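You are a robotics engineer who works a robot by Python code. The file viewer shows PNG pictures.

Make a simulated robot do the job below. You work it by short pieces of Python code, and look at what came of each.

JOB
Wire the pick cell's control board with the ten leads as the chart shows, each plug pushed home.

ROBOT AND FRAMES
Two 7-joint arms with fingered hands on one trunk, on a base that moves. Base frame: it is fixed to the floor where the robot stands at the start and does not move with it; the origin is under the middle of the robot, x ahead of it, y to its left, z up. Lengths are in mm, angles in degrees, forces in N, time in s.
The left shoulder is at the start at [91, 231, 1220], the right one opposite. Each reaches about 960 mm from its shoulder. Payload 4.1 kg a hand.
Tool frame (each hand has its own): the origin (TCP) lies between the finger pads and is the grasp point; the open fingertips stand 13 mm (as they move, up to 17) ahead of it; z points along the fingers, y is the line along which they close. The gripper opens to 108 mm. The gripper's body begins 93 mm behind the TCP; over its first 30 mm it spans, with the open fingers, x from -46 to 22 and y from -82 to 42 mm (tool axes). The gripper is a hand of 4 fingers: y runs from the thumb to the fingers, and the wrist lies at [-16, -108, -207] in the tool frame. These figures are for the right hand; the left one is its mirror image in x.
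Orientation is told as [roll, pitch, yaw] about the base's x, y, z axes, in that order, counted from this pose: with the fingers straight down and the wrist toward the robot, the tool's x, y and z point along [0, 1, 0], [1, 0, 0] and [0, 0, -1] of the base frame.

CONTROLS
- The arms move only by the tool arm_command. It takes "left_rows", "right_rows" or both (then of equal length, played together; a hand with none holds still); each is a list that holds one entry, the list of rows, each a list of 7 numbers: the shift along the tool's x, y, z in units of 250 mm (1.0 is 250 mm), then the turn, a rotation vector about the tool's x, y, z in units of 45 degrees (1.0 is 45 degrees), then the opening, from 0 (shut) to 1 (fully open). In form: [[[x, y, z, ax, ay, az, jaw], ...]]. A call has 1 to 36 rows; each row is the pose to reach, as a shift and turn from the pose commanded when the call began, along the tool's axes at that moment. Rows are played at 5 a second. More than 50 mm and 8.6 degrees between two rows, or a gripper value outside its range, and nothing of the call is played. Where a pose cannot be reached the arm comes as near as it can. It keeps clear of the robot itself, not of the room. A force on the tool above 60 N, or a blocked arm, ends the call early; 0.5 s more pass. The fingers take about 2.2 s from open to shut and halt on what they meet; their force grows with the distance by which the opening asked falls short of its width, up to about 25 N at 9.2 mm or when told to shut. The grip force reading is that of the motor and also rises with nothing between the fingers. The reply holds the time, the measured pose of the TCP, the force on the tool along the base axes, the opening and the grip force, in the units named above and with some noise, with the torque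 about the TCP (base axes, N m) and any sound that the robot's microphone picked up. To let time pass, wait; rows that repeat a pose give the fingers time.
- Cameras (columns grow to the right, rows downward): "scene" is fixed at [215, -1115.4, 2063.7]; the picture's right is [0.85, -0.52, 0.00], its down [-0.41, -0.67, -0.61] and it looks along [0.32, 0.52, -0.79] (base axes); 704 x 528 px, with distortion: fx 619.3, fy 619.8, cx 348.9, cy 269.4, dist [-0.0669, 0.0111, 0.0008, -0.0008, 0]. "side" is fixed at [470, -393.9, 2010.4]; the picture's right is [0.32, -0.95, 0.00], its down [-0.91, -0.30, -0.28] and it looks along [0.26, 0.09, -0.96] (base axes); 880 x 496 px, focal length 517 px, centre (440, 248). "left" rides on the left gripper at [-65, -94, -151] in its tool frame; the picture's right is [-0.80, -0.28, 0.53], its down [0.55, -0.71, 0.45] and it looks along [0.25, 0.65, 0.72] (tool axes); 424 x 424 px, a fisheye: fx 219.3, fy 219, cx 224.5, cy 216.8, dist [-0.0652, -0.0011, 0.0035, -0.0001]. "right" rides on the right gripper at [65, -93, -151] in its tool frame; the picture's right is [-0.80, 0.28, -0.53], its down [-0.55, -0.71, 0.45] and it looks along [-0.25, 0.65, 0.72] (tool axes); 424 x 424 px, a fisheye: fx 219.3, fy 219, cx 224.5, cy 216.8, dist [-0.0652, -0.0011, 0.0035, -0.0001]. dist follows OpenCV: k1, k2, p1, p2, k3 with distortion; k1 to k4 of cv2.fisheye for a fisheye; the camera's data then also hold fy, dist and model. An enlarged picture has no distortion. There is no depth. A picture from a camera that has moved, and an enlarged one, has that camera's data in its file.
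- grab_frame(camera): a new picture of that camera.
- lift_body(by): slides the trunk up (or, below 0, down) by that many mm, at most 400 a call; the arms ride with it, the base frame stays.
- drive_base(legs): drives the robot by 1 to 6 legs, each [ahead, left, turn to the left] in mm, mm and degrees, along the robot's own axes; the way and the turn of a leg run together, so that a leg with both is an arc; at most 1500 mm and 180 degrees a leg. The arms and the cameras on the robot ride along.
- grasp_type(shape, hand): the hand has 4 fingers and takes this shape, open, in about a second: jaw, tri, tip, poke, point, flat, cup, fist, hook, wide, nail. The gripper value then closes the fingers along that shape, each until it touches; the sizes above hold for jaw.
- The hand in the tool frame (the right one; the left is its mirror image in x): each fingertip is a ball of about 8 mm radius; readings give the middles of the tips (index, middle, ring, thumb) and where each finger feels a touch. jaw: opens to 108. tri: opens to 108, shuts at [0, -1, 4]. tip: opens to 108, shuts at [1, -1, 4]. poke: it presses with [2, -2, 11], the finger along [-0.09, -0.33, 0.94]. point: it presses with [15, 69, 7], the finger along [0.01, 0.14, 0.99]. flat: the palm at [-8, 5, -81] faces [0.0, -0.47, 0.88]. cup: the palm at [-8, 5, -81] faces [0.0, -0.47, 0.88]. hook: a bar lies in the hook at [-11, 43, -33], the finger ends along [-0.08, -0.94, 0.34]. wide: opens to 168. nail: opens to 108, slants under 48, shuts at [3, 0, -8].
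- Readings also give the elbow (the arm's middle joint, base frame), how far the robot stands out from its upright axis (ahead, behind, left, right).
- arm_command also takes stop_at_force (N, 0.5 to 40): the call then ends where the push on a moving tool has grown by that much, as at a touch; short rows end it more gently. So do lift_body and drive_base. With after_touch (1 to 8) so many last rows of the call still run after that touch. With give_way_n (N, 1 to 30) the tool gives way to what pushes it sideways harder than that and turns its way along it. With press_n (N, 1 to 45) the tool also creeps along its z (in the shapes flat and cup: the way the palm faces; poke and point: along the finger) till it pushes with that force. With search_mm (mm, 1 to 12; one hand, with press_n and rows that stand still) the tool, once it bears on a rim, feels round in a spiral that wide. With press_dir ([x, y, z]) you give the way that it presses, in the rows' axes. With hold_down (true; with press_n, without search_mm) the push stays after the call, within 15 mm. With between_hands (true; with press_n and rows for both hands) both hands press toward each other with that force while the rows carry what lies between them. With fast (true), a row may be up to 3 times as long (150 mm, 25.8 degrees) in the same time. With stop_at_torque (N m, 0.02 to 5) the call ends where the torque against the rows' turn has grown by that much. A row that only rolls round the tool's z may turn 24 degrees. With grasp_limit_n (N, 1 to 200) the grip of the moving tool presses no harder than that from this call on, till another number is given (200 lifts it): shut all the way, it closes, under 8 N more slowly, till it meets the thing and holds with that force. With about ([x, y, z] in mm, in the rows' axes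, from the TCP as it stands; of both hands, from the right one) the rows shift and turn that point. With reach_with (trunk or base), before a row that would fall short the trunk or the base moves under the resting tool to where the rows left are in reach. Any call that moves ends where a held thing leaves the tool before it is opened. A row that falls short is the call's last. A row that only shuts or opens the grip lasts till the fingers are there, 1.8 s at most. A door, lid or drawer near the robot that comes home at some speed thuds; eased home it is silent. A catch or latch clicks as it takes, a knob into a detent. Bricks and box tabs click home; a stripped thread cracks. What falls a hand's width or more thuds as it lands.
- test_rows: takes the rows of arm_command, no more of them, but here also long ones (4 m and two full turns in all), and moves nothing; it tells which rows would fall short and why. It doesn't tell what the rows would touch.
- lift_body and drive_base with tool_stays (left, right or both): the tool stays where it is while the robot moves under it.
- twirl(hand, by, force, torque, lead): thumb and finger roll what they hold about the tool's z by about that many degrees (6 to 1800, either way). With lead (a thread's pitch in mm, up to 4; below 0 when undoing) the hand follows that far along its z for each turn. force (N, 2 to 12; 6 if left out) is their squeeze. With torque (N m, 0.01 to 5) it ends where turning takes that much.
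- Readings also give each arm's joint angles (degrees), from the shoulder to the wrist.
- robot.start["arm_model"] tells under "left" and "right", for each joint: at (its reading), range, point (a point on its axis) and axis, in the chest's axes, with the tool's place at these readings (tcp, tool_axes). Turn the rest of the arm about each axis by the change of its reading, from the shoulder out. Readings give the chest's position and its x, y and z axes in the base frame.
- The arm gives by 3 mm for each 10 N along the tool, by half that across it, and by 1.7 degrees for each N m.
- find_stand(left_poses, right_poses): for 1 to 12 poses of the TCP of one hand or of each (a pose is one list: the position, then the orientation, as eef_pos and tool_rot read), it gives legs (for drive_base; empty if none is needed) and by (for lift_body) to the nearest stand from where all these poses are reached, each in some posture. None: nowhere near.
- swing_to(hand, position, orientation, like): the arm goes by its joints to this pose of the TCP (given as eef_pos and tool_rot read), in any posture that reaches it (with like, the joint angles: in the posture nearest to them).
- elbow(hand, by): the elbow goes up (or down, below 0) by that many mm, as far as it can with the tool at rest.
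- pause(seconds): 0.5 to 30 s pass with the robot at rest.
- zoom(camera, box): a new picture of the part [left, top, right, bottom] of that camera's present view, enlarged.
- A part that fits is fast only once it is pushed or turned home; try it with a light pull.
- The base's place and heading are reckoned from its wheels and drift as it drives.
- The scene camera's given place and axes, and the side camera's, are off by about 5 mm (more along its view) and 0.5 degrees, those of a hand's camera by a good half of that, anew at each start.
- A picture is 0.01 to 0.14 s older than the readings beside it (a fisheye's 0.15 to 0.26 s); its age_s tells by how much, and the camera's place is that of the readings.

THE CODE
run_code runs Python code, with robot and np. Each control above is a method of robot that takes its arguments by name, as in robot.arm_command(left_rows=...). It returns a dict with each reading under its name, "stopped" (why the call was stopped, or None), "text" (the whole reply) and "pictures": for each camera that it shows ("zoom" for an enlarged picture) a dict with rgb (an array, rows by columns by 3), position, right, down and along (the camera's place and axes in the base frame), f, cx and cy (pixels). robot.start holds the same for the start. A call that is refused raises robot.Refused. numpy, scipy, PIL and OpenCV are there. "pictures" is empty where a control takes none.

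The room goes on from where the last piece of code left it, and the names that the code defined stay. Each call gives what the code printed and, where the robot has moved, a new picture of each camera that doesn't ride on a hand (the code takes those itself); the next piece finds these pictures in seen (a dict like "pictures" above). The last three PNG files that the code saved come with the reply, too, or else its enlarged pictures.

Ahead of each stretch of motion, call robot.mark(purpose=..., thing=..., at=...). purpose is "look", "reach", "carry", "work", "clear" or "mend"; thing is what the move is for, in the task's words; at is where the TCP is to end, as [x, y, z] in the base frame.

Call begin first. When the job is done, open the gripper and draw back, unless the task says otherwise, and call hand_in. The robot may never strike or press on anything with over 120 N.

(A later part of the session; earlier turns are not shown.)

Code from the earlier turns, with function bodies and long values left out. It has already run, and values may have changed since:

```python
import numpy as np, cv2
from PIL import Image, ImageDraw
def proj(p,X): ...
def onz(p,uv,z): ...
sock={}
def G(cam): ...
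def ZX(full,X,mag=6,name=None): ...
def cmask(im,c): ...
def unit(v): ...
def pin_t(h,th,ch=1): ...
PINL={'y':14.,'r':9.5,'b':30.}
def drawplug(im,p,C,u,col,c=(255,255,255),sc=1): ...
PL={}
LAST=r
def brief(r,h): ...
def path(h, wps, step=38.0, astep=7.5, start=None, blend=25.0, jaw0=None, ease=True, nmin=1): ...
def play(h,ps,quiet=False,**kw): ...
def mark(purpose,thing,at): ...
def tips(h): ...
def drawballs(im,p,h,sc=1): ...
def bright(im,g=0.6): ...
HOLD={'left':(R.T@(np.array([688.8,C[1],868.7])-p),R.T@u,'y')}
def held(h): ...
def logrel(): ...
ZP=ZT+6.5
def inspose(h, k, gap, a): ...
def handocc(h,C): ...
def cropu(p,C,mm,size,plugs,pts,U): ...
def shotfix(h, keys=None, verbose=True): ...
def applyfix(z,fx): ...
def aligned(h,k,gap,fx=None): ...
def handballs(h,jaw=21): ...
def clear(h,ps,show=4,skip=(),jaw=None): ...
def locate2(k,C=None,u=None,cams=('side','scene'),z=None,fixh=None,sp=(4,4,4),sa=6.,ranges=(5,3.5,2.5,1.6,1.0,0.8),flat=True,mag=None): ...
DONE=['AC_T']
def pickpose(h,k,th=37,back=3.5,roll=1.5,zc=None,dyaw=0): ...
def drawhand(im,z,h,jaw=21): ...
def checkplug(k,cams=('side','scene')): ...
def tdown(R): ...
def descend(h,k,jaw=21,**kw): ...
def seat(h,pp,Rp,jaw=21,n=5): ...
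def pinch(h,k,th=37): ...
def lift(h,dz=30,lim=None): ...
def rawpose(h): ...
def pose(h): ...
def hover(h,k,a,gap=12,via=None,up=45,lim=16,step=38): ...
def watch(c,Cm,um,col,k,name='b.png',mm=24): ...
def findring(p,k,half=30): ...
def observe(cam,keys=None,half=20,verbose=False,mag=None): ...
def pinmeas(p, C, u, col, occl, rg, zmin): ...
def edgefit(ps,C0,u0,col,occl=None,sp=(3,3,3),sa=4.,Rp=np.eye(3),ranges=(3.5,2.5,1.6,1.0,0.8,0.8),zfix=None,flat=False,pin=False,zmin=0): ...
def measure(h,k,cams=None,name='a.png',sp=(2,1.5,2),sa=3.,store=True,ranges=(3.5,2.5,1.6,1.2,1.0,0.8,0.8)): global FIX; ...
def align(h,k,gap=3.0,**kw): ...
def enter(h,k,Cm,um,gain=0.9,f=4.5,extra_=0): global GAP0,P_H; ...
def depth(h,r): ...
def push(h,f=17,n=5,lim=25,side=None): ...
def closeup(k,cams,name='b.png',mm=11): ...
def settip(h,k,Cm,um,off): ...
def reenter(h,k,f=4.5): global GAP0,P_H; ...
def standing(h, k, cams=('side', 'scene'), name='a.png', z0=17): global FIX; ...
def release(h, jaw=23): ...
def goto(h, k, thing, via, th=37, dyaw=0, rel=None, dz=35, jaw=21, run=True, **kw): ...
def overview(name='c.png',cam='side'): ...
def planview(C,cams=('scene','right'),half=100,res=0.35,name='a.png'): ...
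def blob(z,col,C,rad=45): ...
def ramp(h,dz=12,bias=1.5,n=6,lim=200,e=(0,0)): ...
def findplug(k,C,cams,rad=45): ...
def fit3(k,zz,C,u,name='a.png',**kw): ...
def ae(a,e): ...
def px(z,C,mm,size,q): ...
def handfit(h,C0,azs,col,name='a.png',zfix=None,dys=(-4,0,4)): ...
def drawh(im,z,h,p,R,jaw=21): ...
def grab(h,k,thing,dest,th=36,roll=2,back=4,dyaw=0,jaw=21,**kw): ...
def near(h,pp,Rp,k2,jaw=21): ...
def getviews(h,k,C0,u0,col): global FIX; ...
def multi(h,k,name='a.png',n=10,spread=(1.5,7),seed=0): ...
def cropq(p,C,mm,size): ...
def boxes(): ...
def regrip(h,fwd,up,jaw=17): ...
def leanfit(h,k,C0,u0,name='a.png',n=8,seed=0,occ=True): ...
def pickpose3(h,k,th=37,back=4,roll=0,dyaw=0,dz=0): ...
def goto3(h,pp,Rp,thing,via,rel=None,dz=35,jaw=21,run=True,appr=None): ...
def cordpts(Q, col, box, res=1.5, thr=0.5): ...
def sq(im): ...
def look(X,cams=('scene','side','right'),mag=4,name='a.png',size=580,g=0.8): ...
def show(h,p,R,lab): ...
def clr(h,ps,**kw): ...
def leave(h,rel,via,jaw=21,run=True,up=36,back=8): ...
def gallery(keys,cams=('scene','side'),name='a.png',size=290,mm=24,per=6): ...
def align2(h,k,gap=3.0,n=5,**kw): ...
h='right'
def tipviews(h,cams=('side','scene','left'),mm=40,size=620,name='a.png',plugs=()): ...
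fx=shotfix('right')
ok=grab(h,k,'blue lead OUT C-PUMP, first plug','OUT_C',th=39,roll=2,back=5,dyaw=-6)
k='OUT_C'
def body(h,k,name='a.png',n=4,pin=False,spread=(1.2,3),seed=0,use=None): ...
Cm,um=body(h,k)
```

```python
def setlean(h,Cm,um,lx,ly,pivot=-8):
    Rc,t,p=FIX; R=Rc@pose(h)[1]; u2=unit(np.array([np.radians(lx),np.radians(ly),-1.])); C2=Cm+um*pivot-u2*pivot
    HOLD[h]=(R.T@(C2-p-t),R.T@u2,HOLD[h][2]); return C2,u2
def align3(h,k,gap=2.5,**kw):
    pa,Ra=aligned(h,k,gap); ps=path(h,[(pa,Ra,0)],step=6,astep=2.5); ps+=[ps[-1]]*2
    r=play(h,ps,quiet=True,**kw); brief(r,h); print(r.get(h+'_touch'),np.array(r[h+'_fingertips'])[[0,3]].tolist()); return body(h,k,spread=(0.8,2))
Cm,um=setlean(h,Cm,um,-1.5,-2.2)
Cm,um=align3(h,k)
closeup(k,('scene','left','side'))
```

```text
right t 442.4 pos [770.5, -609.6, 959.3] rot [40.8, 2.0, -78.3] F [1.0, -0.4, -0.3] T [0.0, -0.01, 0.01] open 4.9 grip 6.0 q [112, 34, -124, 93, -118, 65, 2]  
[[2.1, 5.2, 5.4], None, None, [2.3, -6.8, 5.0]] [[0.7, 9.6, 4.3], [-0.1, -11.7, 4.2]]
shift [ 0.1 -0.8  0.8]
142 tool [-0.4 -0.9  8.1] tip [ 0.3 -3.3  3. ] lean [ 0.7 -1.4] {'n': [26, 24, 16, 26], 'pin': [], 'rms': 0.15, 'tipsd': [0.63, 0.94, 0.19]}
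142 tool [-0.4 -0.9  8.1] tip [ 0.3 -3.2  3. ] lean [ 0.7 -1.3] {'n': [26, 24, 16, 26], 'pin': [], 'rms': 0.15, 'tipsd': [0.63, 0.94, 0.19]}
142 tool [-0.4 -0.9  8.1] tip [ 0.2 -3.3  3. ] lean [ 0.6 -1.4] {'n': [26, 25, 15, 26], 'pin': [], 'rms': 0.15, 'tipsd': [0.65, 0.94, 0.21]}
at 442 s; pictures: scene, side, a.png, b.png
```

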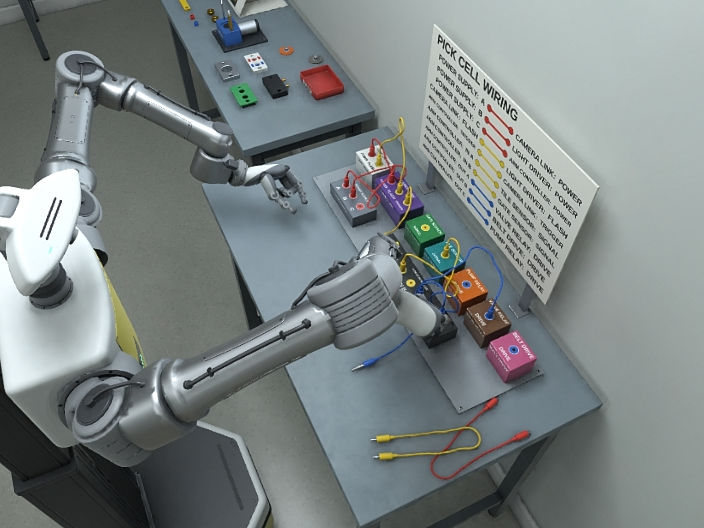

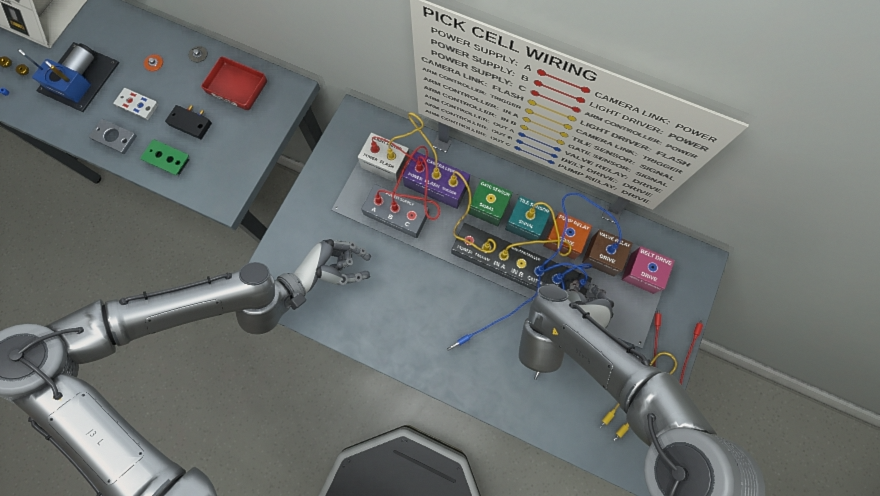

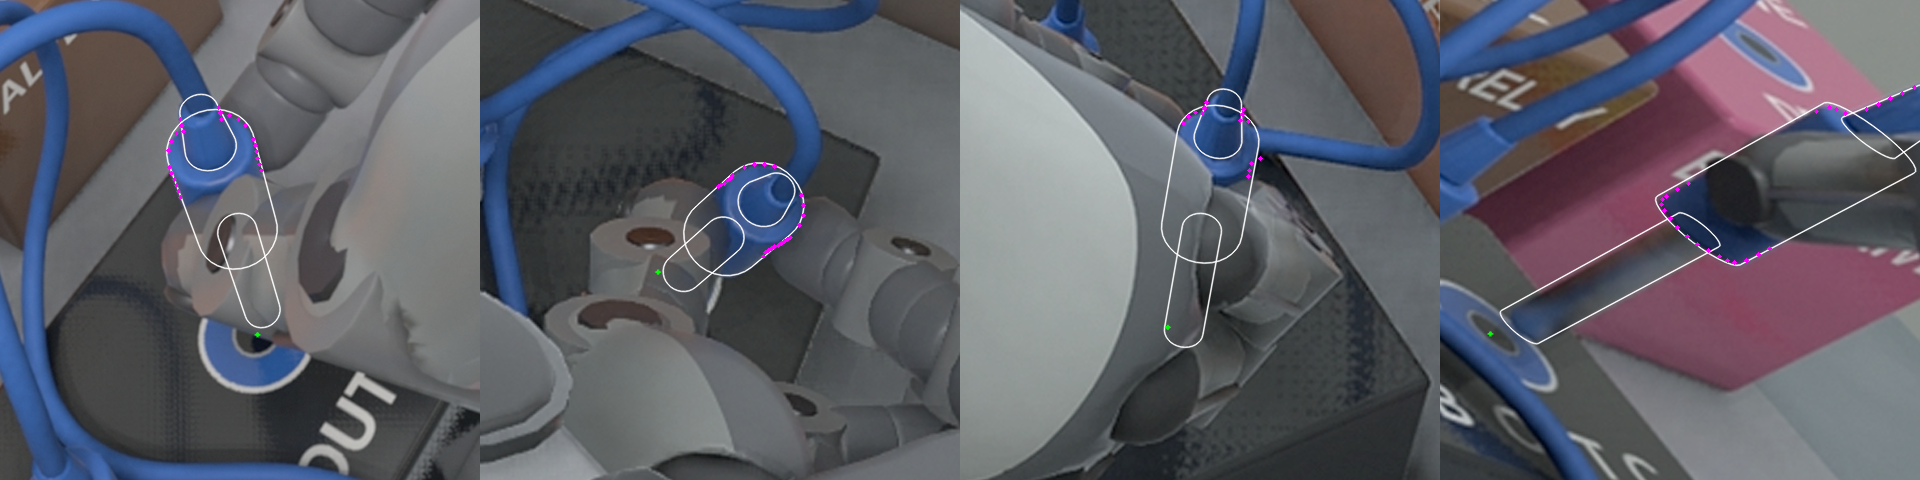

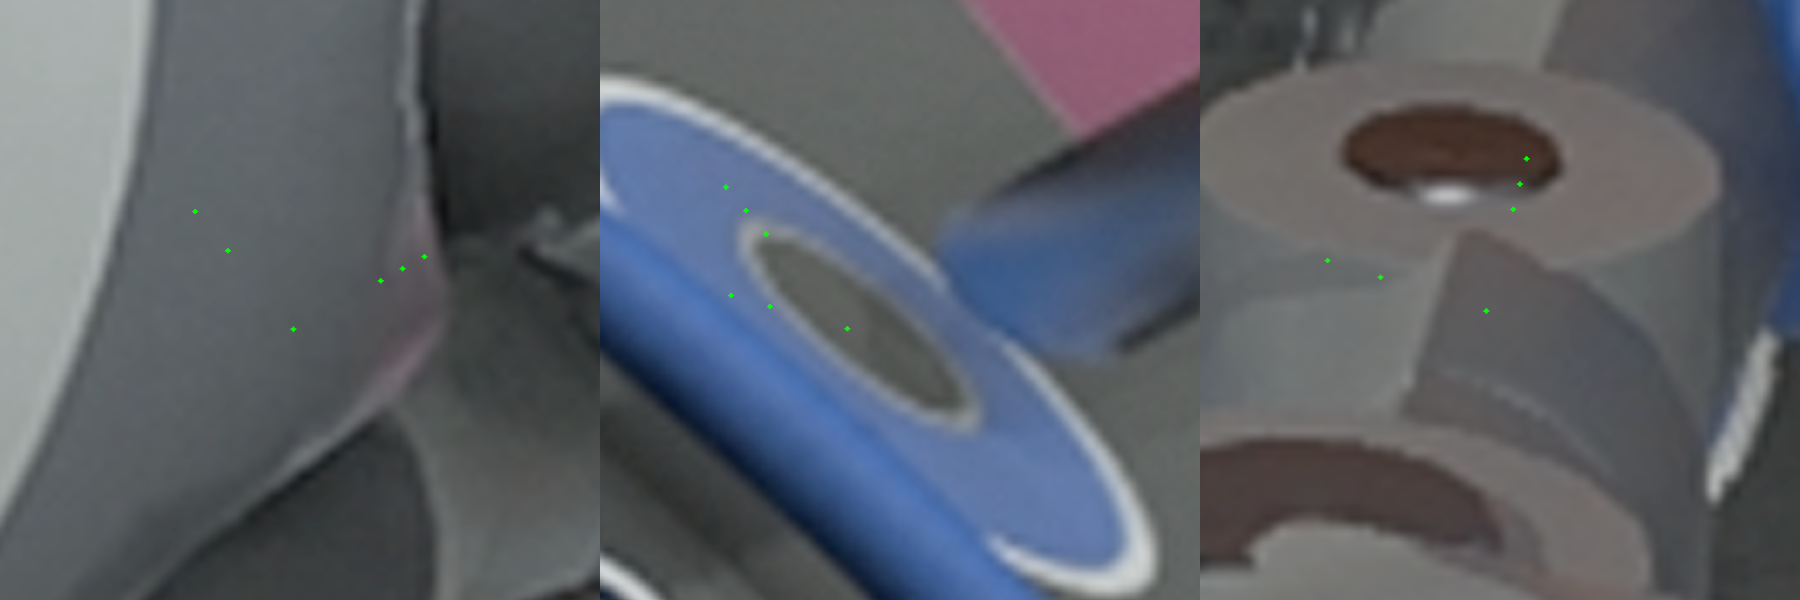

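```python
def nudge(h,d,n=2,**kw):
    p,R=pose(h); d=np.array(d,float); rows=[(p+d*(i+1)/n,R,0) for i in range(n)]; rows+=[rows[-1]]
    r=play(h,rows,quiet=True,**kw); brief(r,h); return r
nudge(h,[0,3.0,-0.8])
Cm,um=body(h,k,spread=(0.8,2)); closeup(k,('scene','left','side'))
```

```text
right t 443.3 pos [771.2, -608.2, 958.8] rot [40.9, 1.8, -78.2] F [-1.1, 0.4, -0.4] T [0.02, 0.0, 0.01] open 4.9 grip 6.6 q [112, 33, -124, 93, -118, 65, 2]  
shift [ 1.2 -1.2 -0. ]
147 tool [-0.3 -1.4  7.9] tip [-0.3  0.   2.3] lean [ 0.5 -0.4] {'n': [25, 26, 14, 26], 'pin': [], 'rms': 0.12, 'tipsd': [0.7, 0.98, 0.2]}
145 tool [-0.3 -1.3  7.9] tip [-0.1 -0.2  2.3] lean [ 0.6 -0.6] {'n': [25, 26, 13, 26], 'pin': [], 'rms': 0.12, 'tipsd': [0.66, 0.96, 0.18]}
145 tool [-0.3 -1.3  7.9] tip [-0.1 -0.2  2.3] lean [ 0.7 -0.7] {'n': [25, 26, 13, 26], 'pin': [], 'rms': 0.12, 'tipsd': [0.66, 0.95, 0.18]}
at 443 s; pictures: scene, side, a.png, b.png
```

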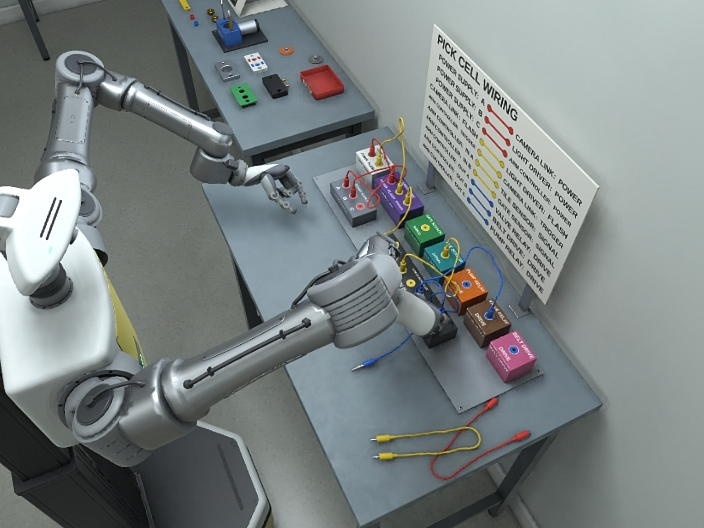

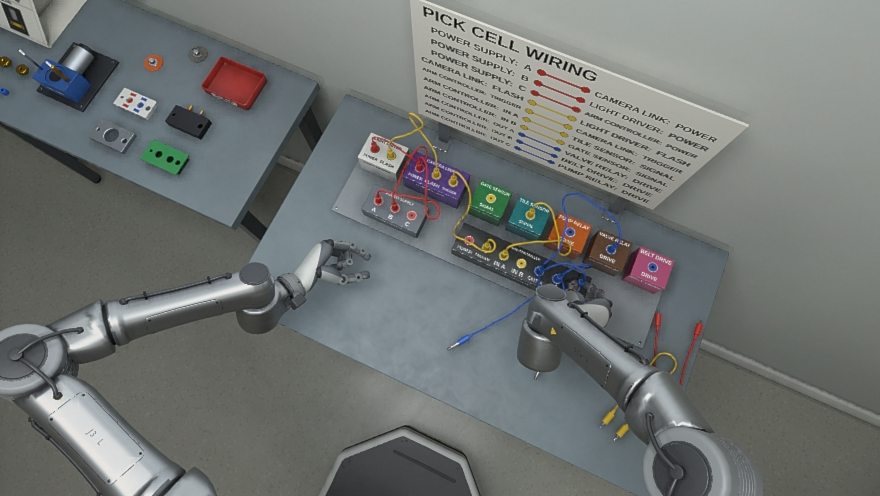

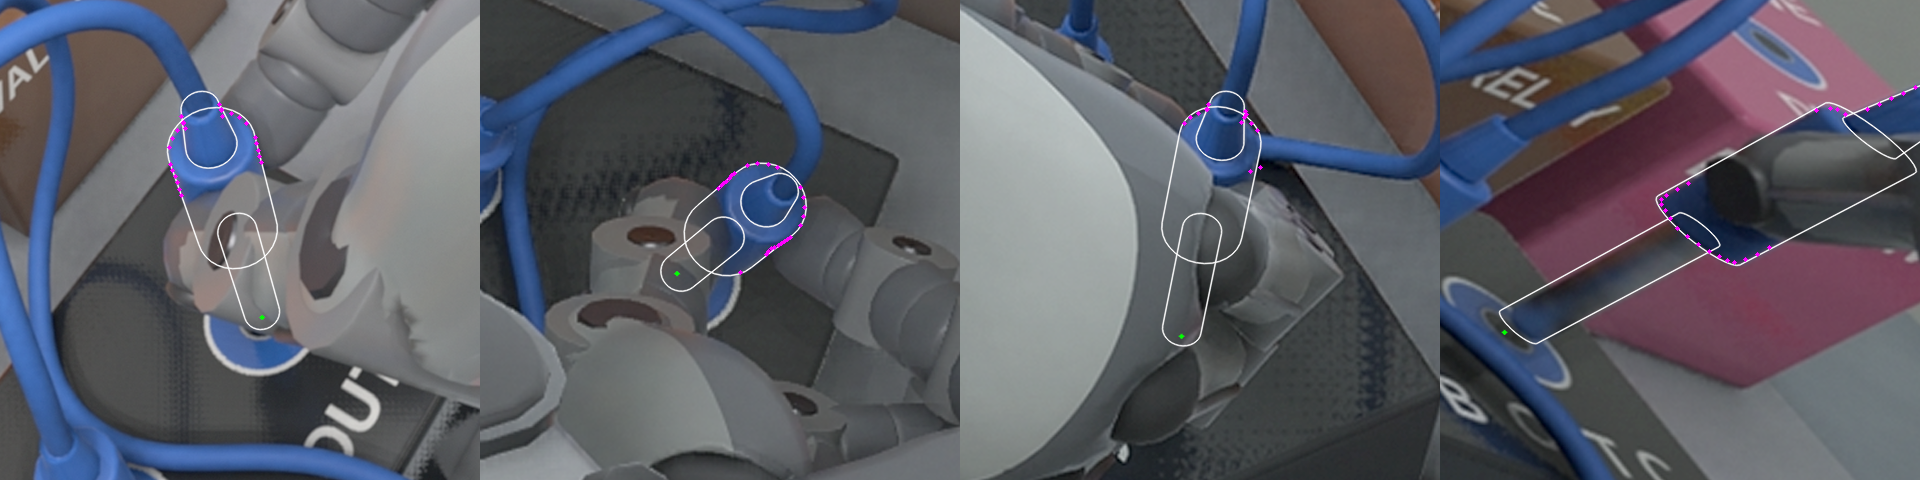

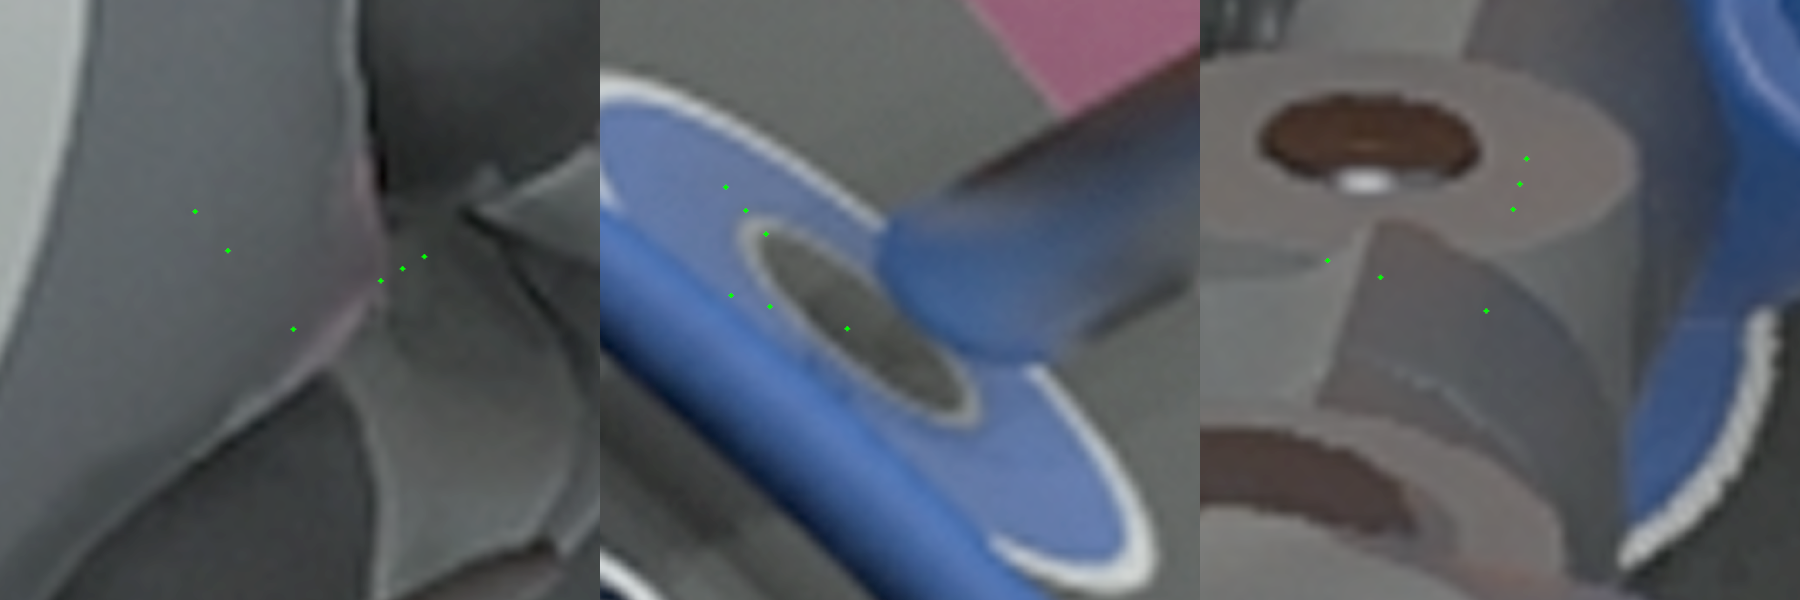

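```python
mark('work','blue lead OUT C-PUMP, plug into ARM CONTROLLER OUT C',pose(h)[0]+[0,0,-32])
r=enter(h,k,Cm+[-0.2,-0.4,0],um,gain=0.8); dp=depth(h,r)
C,d=standing(h,k,cams=('side','scene'),z0=13+30-dp)
closeup(k,('left','side'))
```

```text
right t 446.1 pos [770.5, -606.2, 943.2] rot [40.8, 1.8, -78.2] F [0.1, -0.2, -1.3] T [-0.01, -0.02, -0.02] open 4.4 grip 11.3 q [110, 32, -124, 92, -119, 65, 3] STOP stopped in row 11 (right hand): the force on the tool changed by as much as was asked; the commanded pose now lies on the row's line, as far along as the tool got
 depth by arm 13.8 shift [0.8 1.1] touch [[2.6, 5.1, 5.5], None, None, [2.4, -7.3, 4.5]] heard None mean None
 depth by arm 13.8 shift [0.8 1.1] touch [[2.6, 5.1, 5.5], None, None, [2.4, -7.3, 4.5]] heard None mean None
gap under shoulder 17.5 off [0.5 1.4] | plug from pinch: forward 2.0 side -0.8 up -2.6 [25, 28, 11]
at 446 s; pictures: scene, side, a.png, b.png
```

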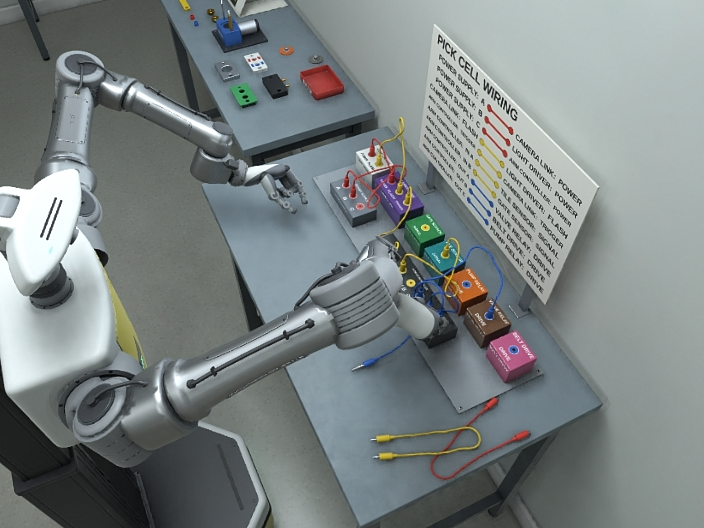

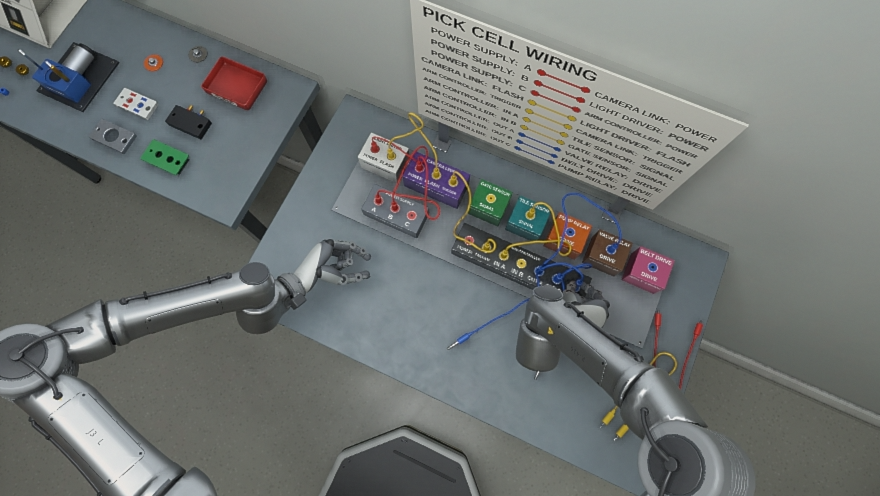

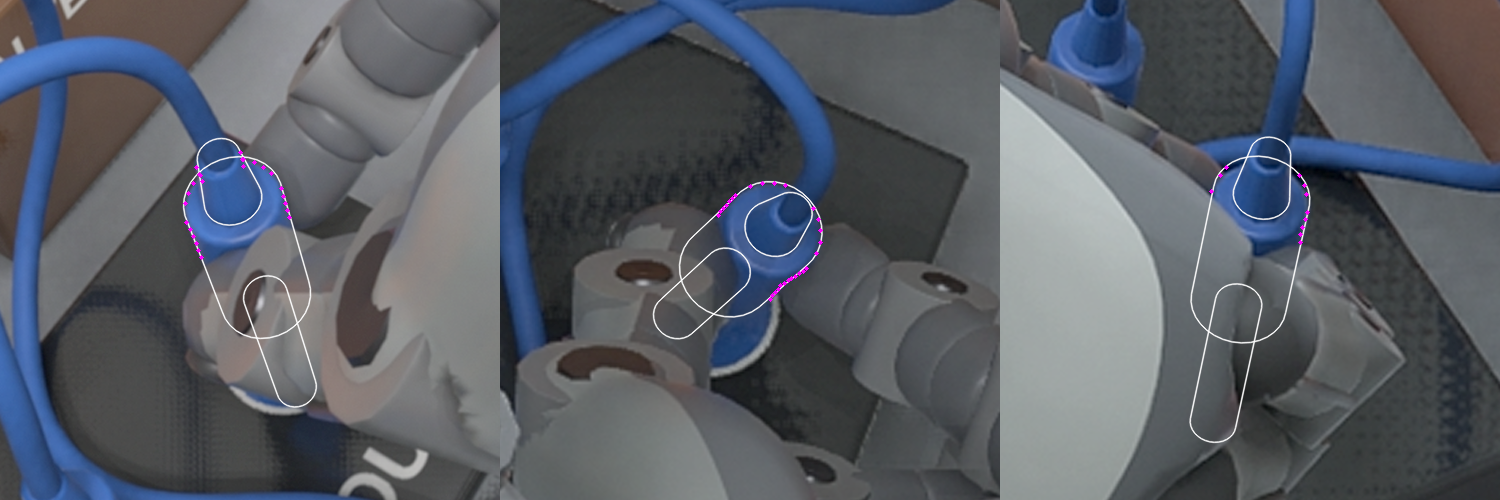

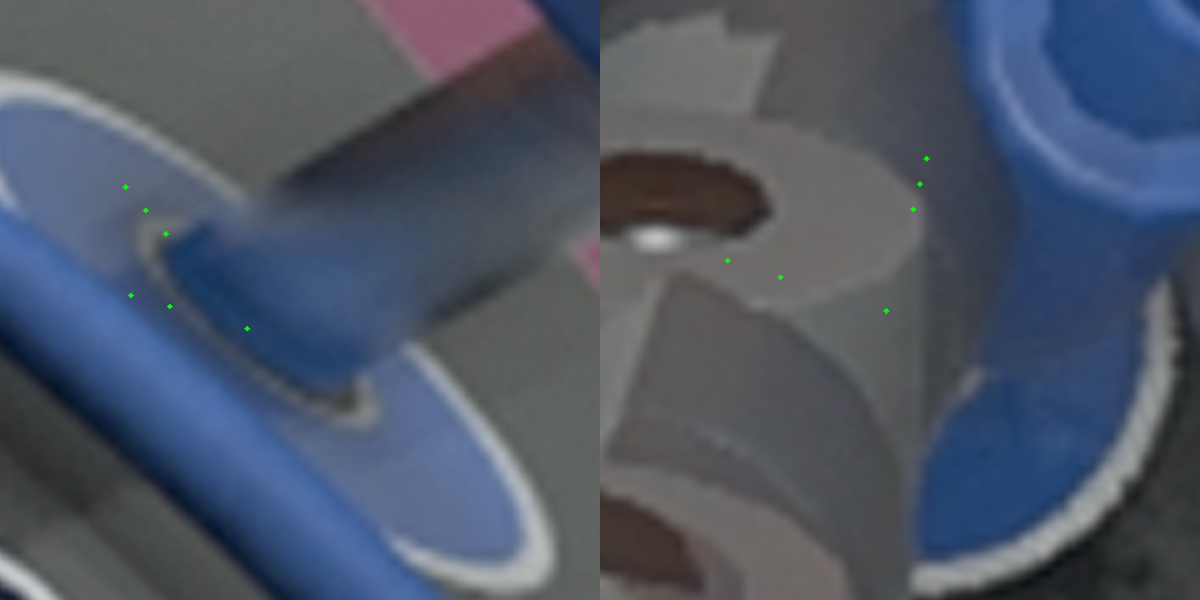

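```python
r=ramp(h,19,1.0,8); print(np.array(r['right_fingertips'])[[0,3]].tolist())
C,d=standing(h,k,cams=('side','scene'),z0=13+7)
```

```text
right t 448.3 pos [771.0, -607.0, 931.1] rot [41.0, 1.8, -78.3] F [-3.1, -2.3, 10.3] T [0.01, -0.05, -0.02] open 3.7 grip 25.2 q [109, 31, -124, 91, -121, 65, 4]  
 depth by arm 25.5 shift [0.2 1.4] touch [[2.5, 5.3, 5.4], None, None, [2.8, -6.2, 4.7]] heard None mean None
[[0.3, 9.2, 4.0], [1.0, -9.3, 2.9]]
gap under shoulder 6.9 off [0.5 0.9] | plug from pinch: forward 3.5 side -1.4 up -2.2 [26, 28, 25]
at 448 s; pictures: scene, side, a.png
```

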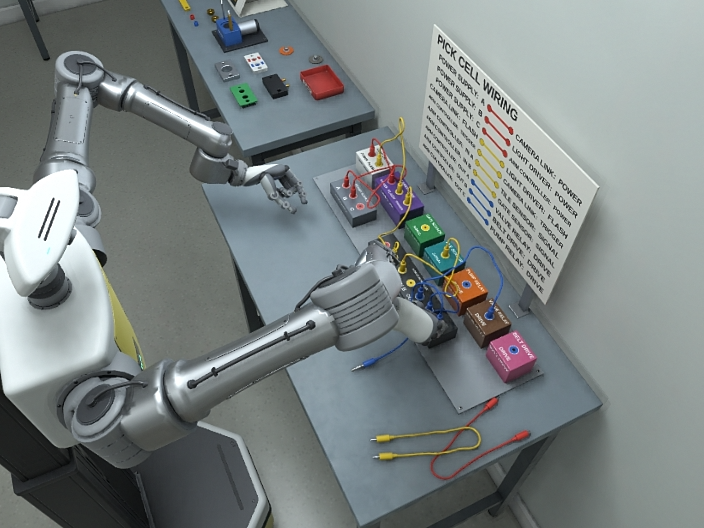

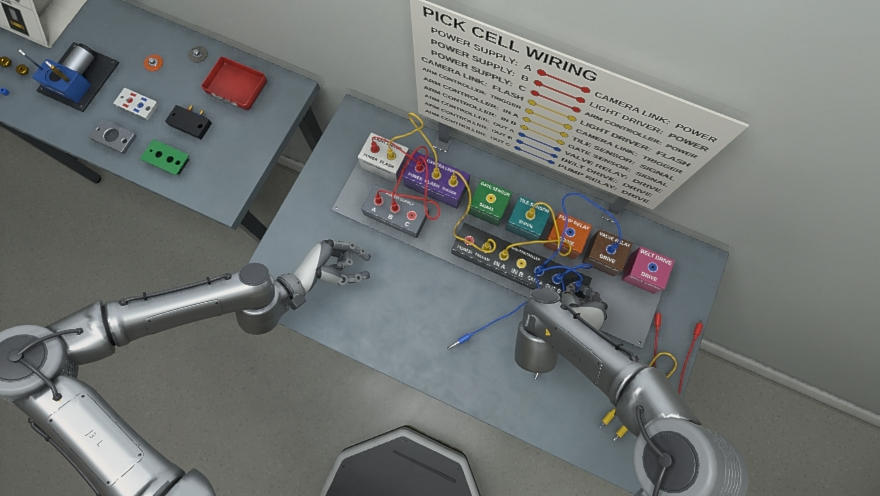

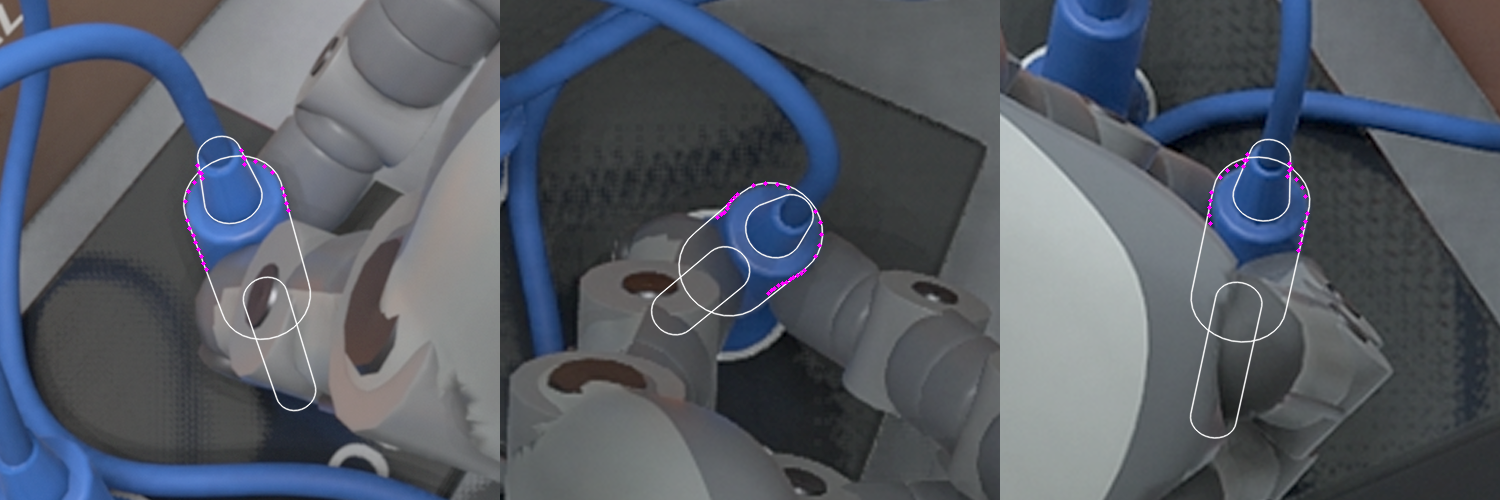

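```python
r=ramp(h,13,2.2,6); print(np.array(r['right_fingertips'])[[0,3]].tolist())
C,d=standing(h,k,cams=('side','scene'),z0=13+1)
closeup(k,('left','side'),mm=16)
```

```text
right t 450.2 pos [770.3, -607.2, 922.7] rot [41.4, 1.8, -78.4] F [-8.8, -2.7, 23.3] T [-0.03, -0.09, -0.03] open 4.4 grip 24.9 q [108, 31, -124, 90, -121, 65, 5]  
 depth by arm 33.8 shift [0.7 1.1] touch [[3.1, 4.9, 4.4], None, None, [3.0, -5.8, 4.3]] heard snap mean None
[[0.3, 9.2, 4.0], [1.0, -9.3, 2.9]]
gap under shoulder 0.6 off [1.  0.6] | plug from pinch: forward 3.5 side -1.4 up -0.9 [26, 28, 25]
at 450 s; pictures: scene, side, a.png, b.png
```

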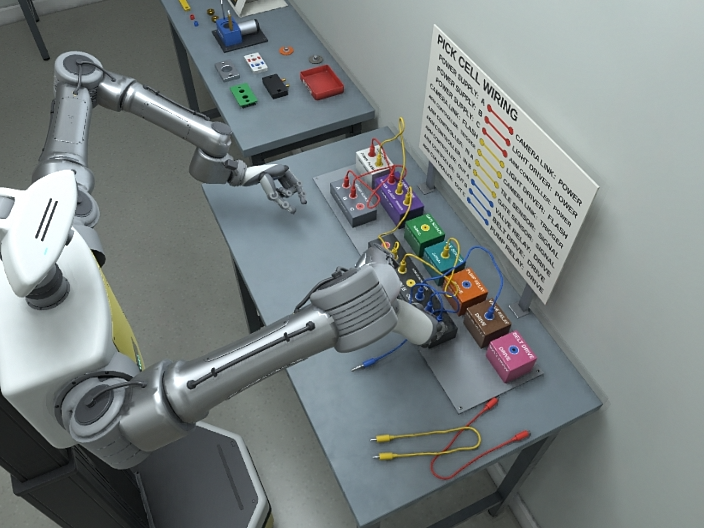

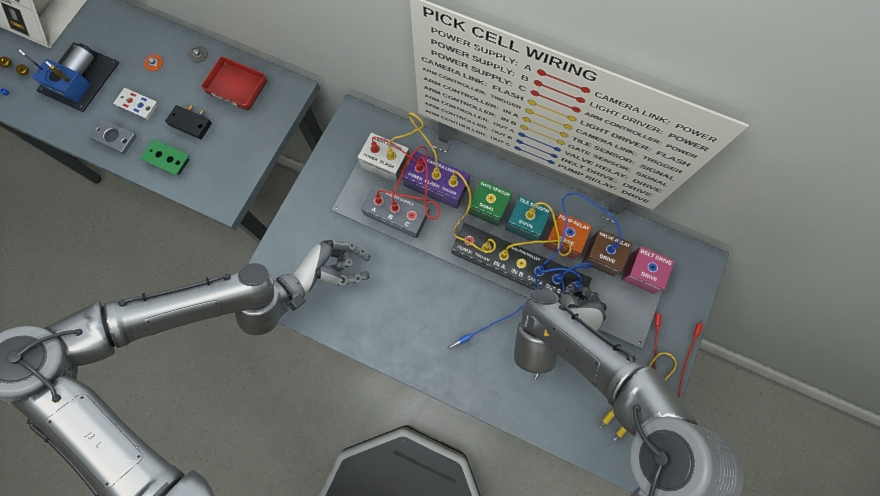

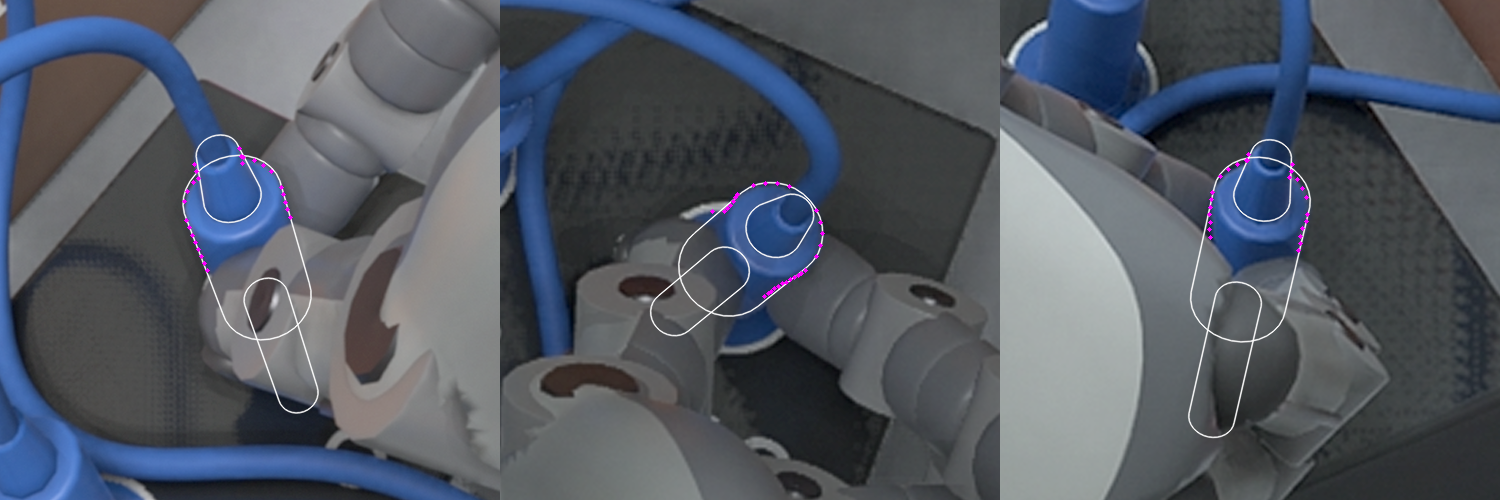

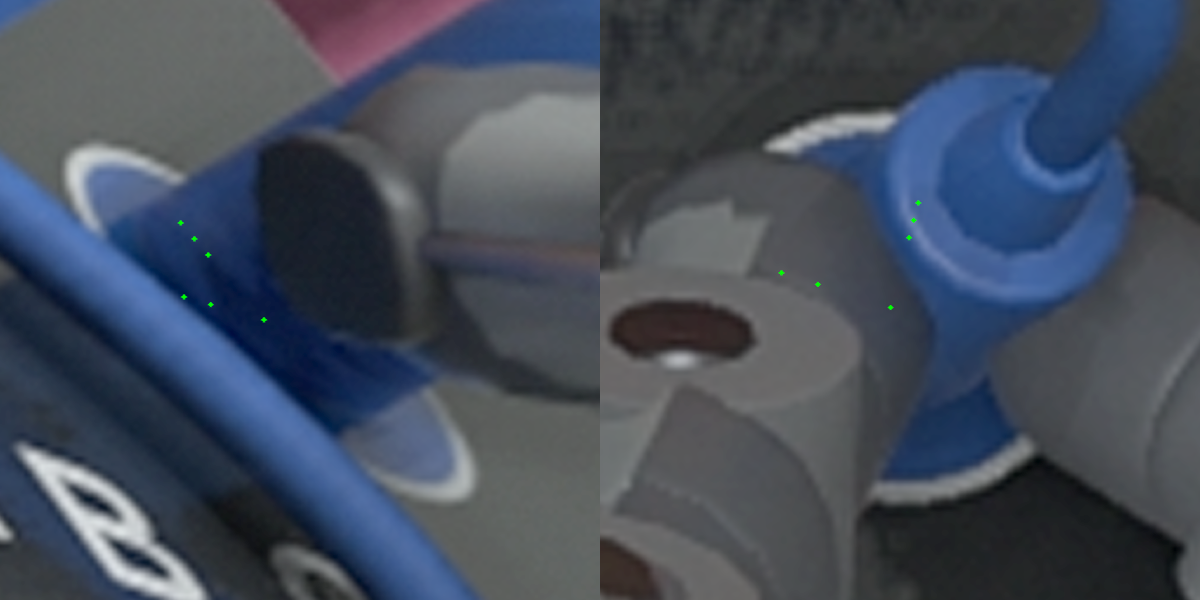

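```python
DONE.append('OUT_C')
X0=np.ravel(onz(seen['side'],(463,340),ZP)); print(X0)
Image.fromarray(locate2('B2a',C=X0,u=140,z=ZP,cams=('side','left'),fixh='left')).save('a.png')
look(sock['PUMP']+[0,0,40],cams=('scene','side','left'),mag=3.5,name='c.png')
```

```text
[ 598.  -404.3  866.9]
B2a [ 597.9 -413.3  866.9] az 137.6 el -0.0 {'n': [57, 19], 'pin': [], 'rms': 0.09, 'tipsd': [0.23, 0.26, 0.17]}
at 450 s; pictures: a.png, c.png
```

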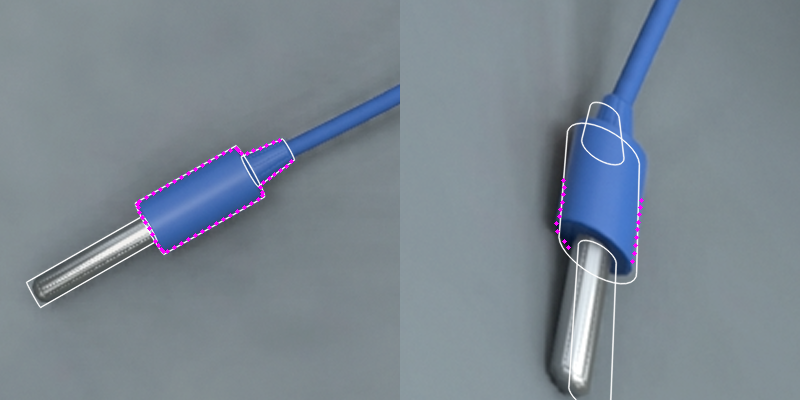

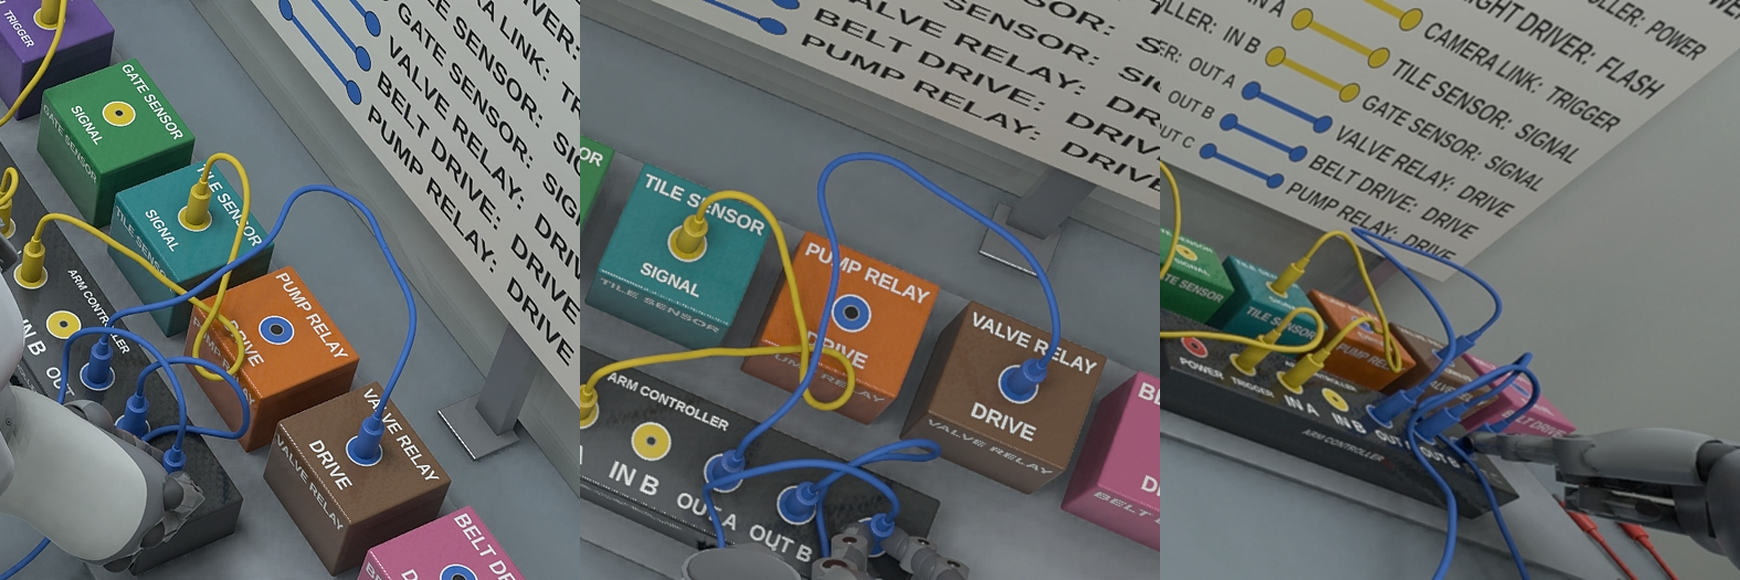

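```python
X=PL['B2a'][0]; fl=shotfix('left')
zz=[ZX(G('side'),X,6),applyfix(ZX(G('left'),X,6),fl)]
o=fit3('B2a',zz,X+[0,0,1],[ae(137.6,-5)])
Xc=np.array([870,-560,990.])
Q=[ZX(G('side'),Xc,3),ZX(G('scene'),Xc,3.5),applyfix(ZX(G('left'),Xc,3),fl)]
for q in Q: print(q['rgb'].shape,q['f'])
def cordpts2(Q,col,box,res=2.0,dil=3):
    g=np.stack(np.meshgrid(*[np.arange(a,b,res) for a,b in box],indexing='ij'),-1).reshape(-1,3)
    for q in Q:
        m=cv2.dilate(cmask(q['rgb'],col).astype(np.uint8),np.ones((dil,dil),np.uint8)); uv=np.int32(proj(q,g)); ins=(uv>=0).all(1)&(uv[:,0]<m.shape[1])&(uv[:,1]<m.shape[0]); uv[~ins]=0
        g=g[ins&(m[uv[:,1],uv[:,0]]>0)]
    return g
CB=cordpts2(Q,'b',[(760,1000),(-700,-470),(925,1090)]); CY=cordpts2(Q,'y',[(780,940),(-620,-430),(900,1030)])
print(len(CB),len(CY))
def plotpts(sets,box,name='b.png',sc=3):
    (x0,x1),(y0,y1),(z0,z1)=box
    A=np.full((int((x1-x0)*sc),int((y1-y0)*sc),3),40,np.uint8); B=np.full((int((x1-x0)*sc),int((z1-z0)*sc),3),60,np.uint8)
    for P,c in sets:
        for q in P:
            cv2.circle(A,(int((y1-q[1])*sc),int((x1-q[0])*sc)),int(max(2,(q[3] if len(q)>3 else 0)*sc)),c,-1 if len(q)==3 else 1); cv2.circle(B,(int((q[2]-z0)*sc),int((x1-q[0])*sc)),int(max(2,(q[3] if len(q)>3 else 0)*sc)),c,-1 if len(q)==3 else 1)
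    for x in range(int(x0//20+1)*20,x1,20):
        cv2.putText(A,str(x),(0,int((x1-x)*sc)+4),0,0.4,(255,255,255),1)
    for y in range(int(y0//20+1)*20,y1,20): cv2.putText(A,str(y),(int((y1-y)*sc)-14,10),0,0.35,(255,255,255),1)
    for z in range(int(z0//20+1)*20,z1,20): cv2.putText(B,str(z),(int((z-z0)*sc)-14,10),0,0.35,(255,255,255),1)
    Image.fromarray(np.hstack([A,B])).save(name)
def ballsat(h,p,R,jaw=8):
    names,A=handballs(h,jaw); return np.c_[p+A[:,:3]@R.T,A[:,3]]
HOLD['right']=(np.array([-0.4,-1.5,8.0]),pin_t(h,39),'b')
pp,Rp=inspose(h,'PUMP',-30,10)
plotpts([(CB,(80,130,255)),(CY,(255,220,0)),(ballsat(h,pp,Rp),(0,255,0)),([sock['PUMP']],(255,0,0))],[(720,1000),(-700,-430),(890,1130)])
```

```text
shot 4 shift [-0.4 -1.2  0.4] rot [-0.01, -0.0, -0.12] res 0.01
B2a [ 597.8 -413.1  865.7] az 137.5 el -5.0 tip z 1.6 {'n': [67, 10], 'pin': [5, 5], 'rms': 0.09, 'tipsd': [0.14, 0.14, 0.33]}
(496, 880, 3) 1550.5
(525, 704, 3) 2135.2
(424, 424, 3) 316.7
7292 5507
at 450 s; pictures: a.png, b.png
```

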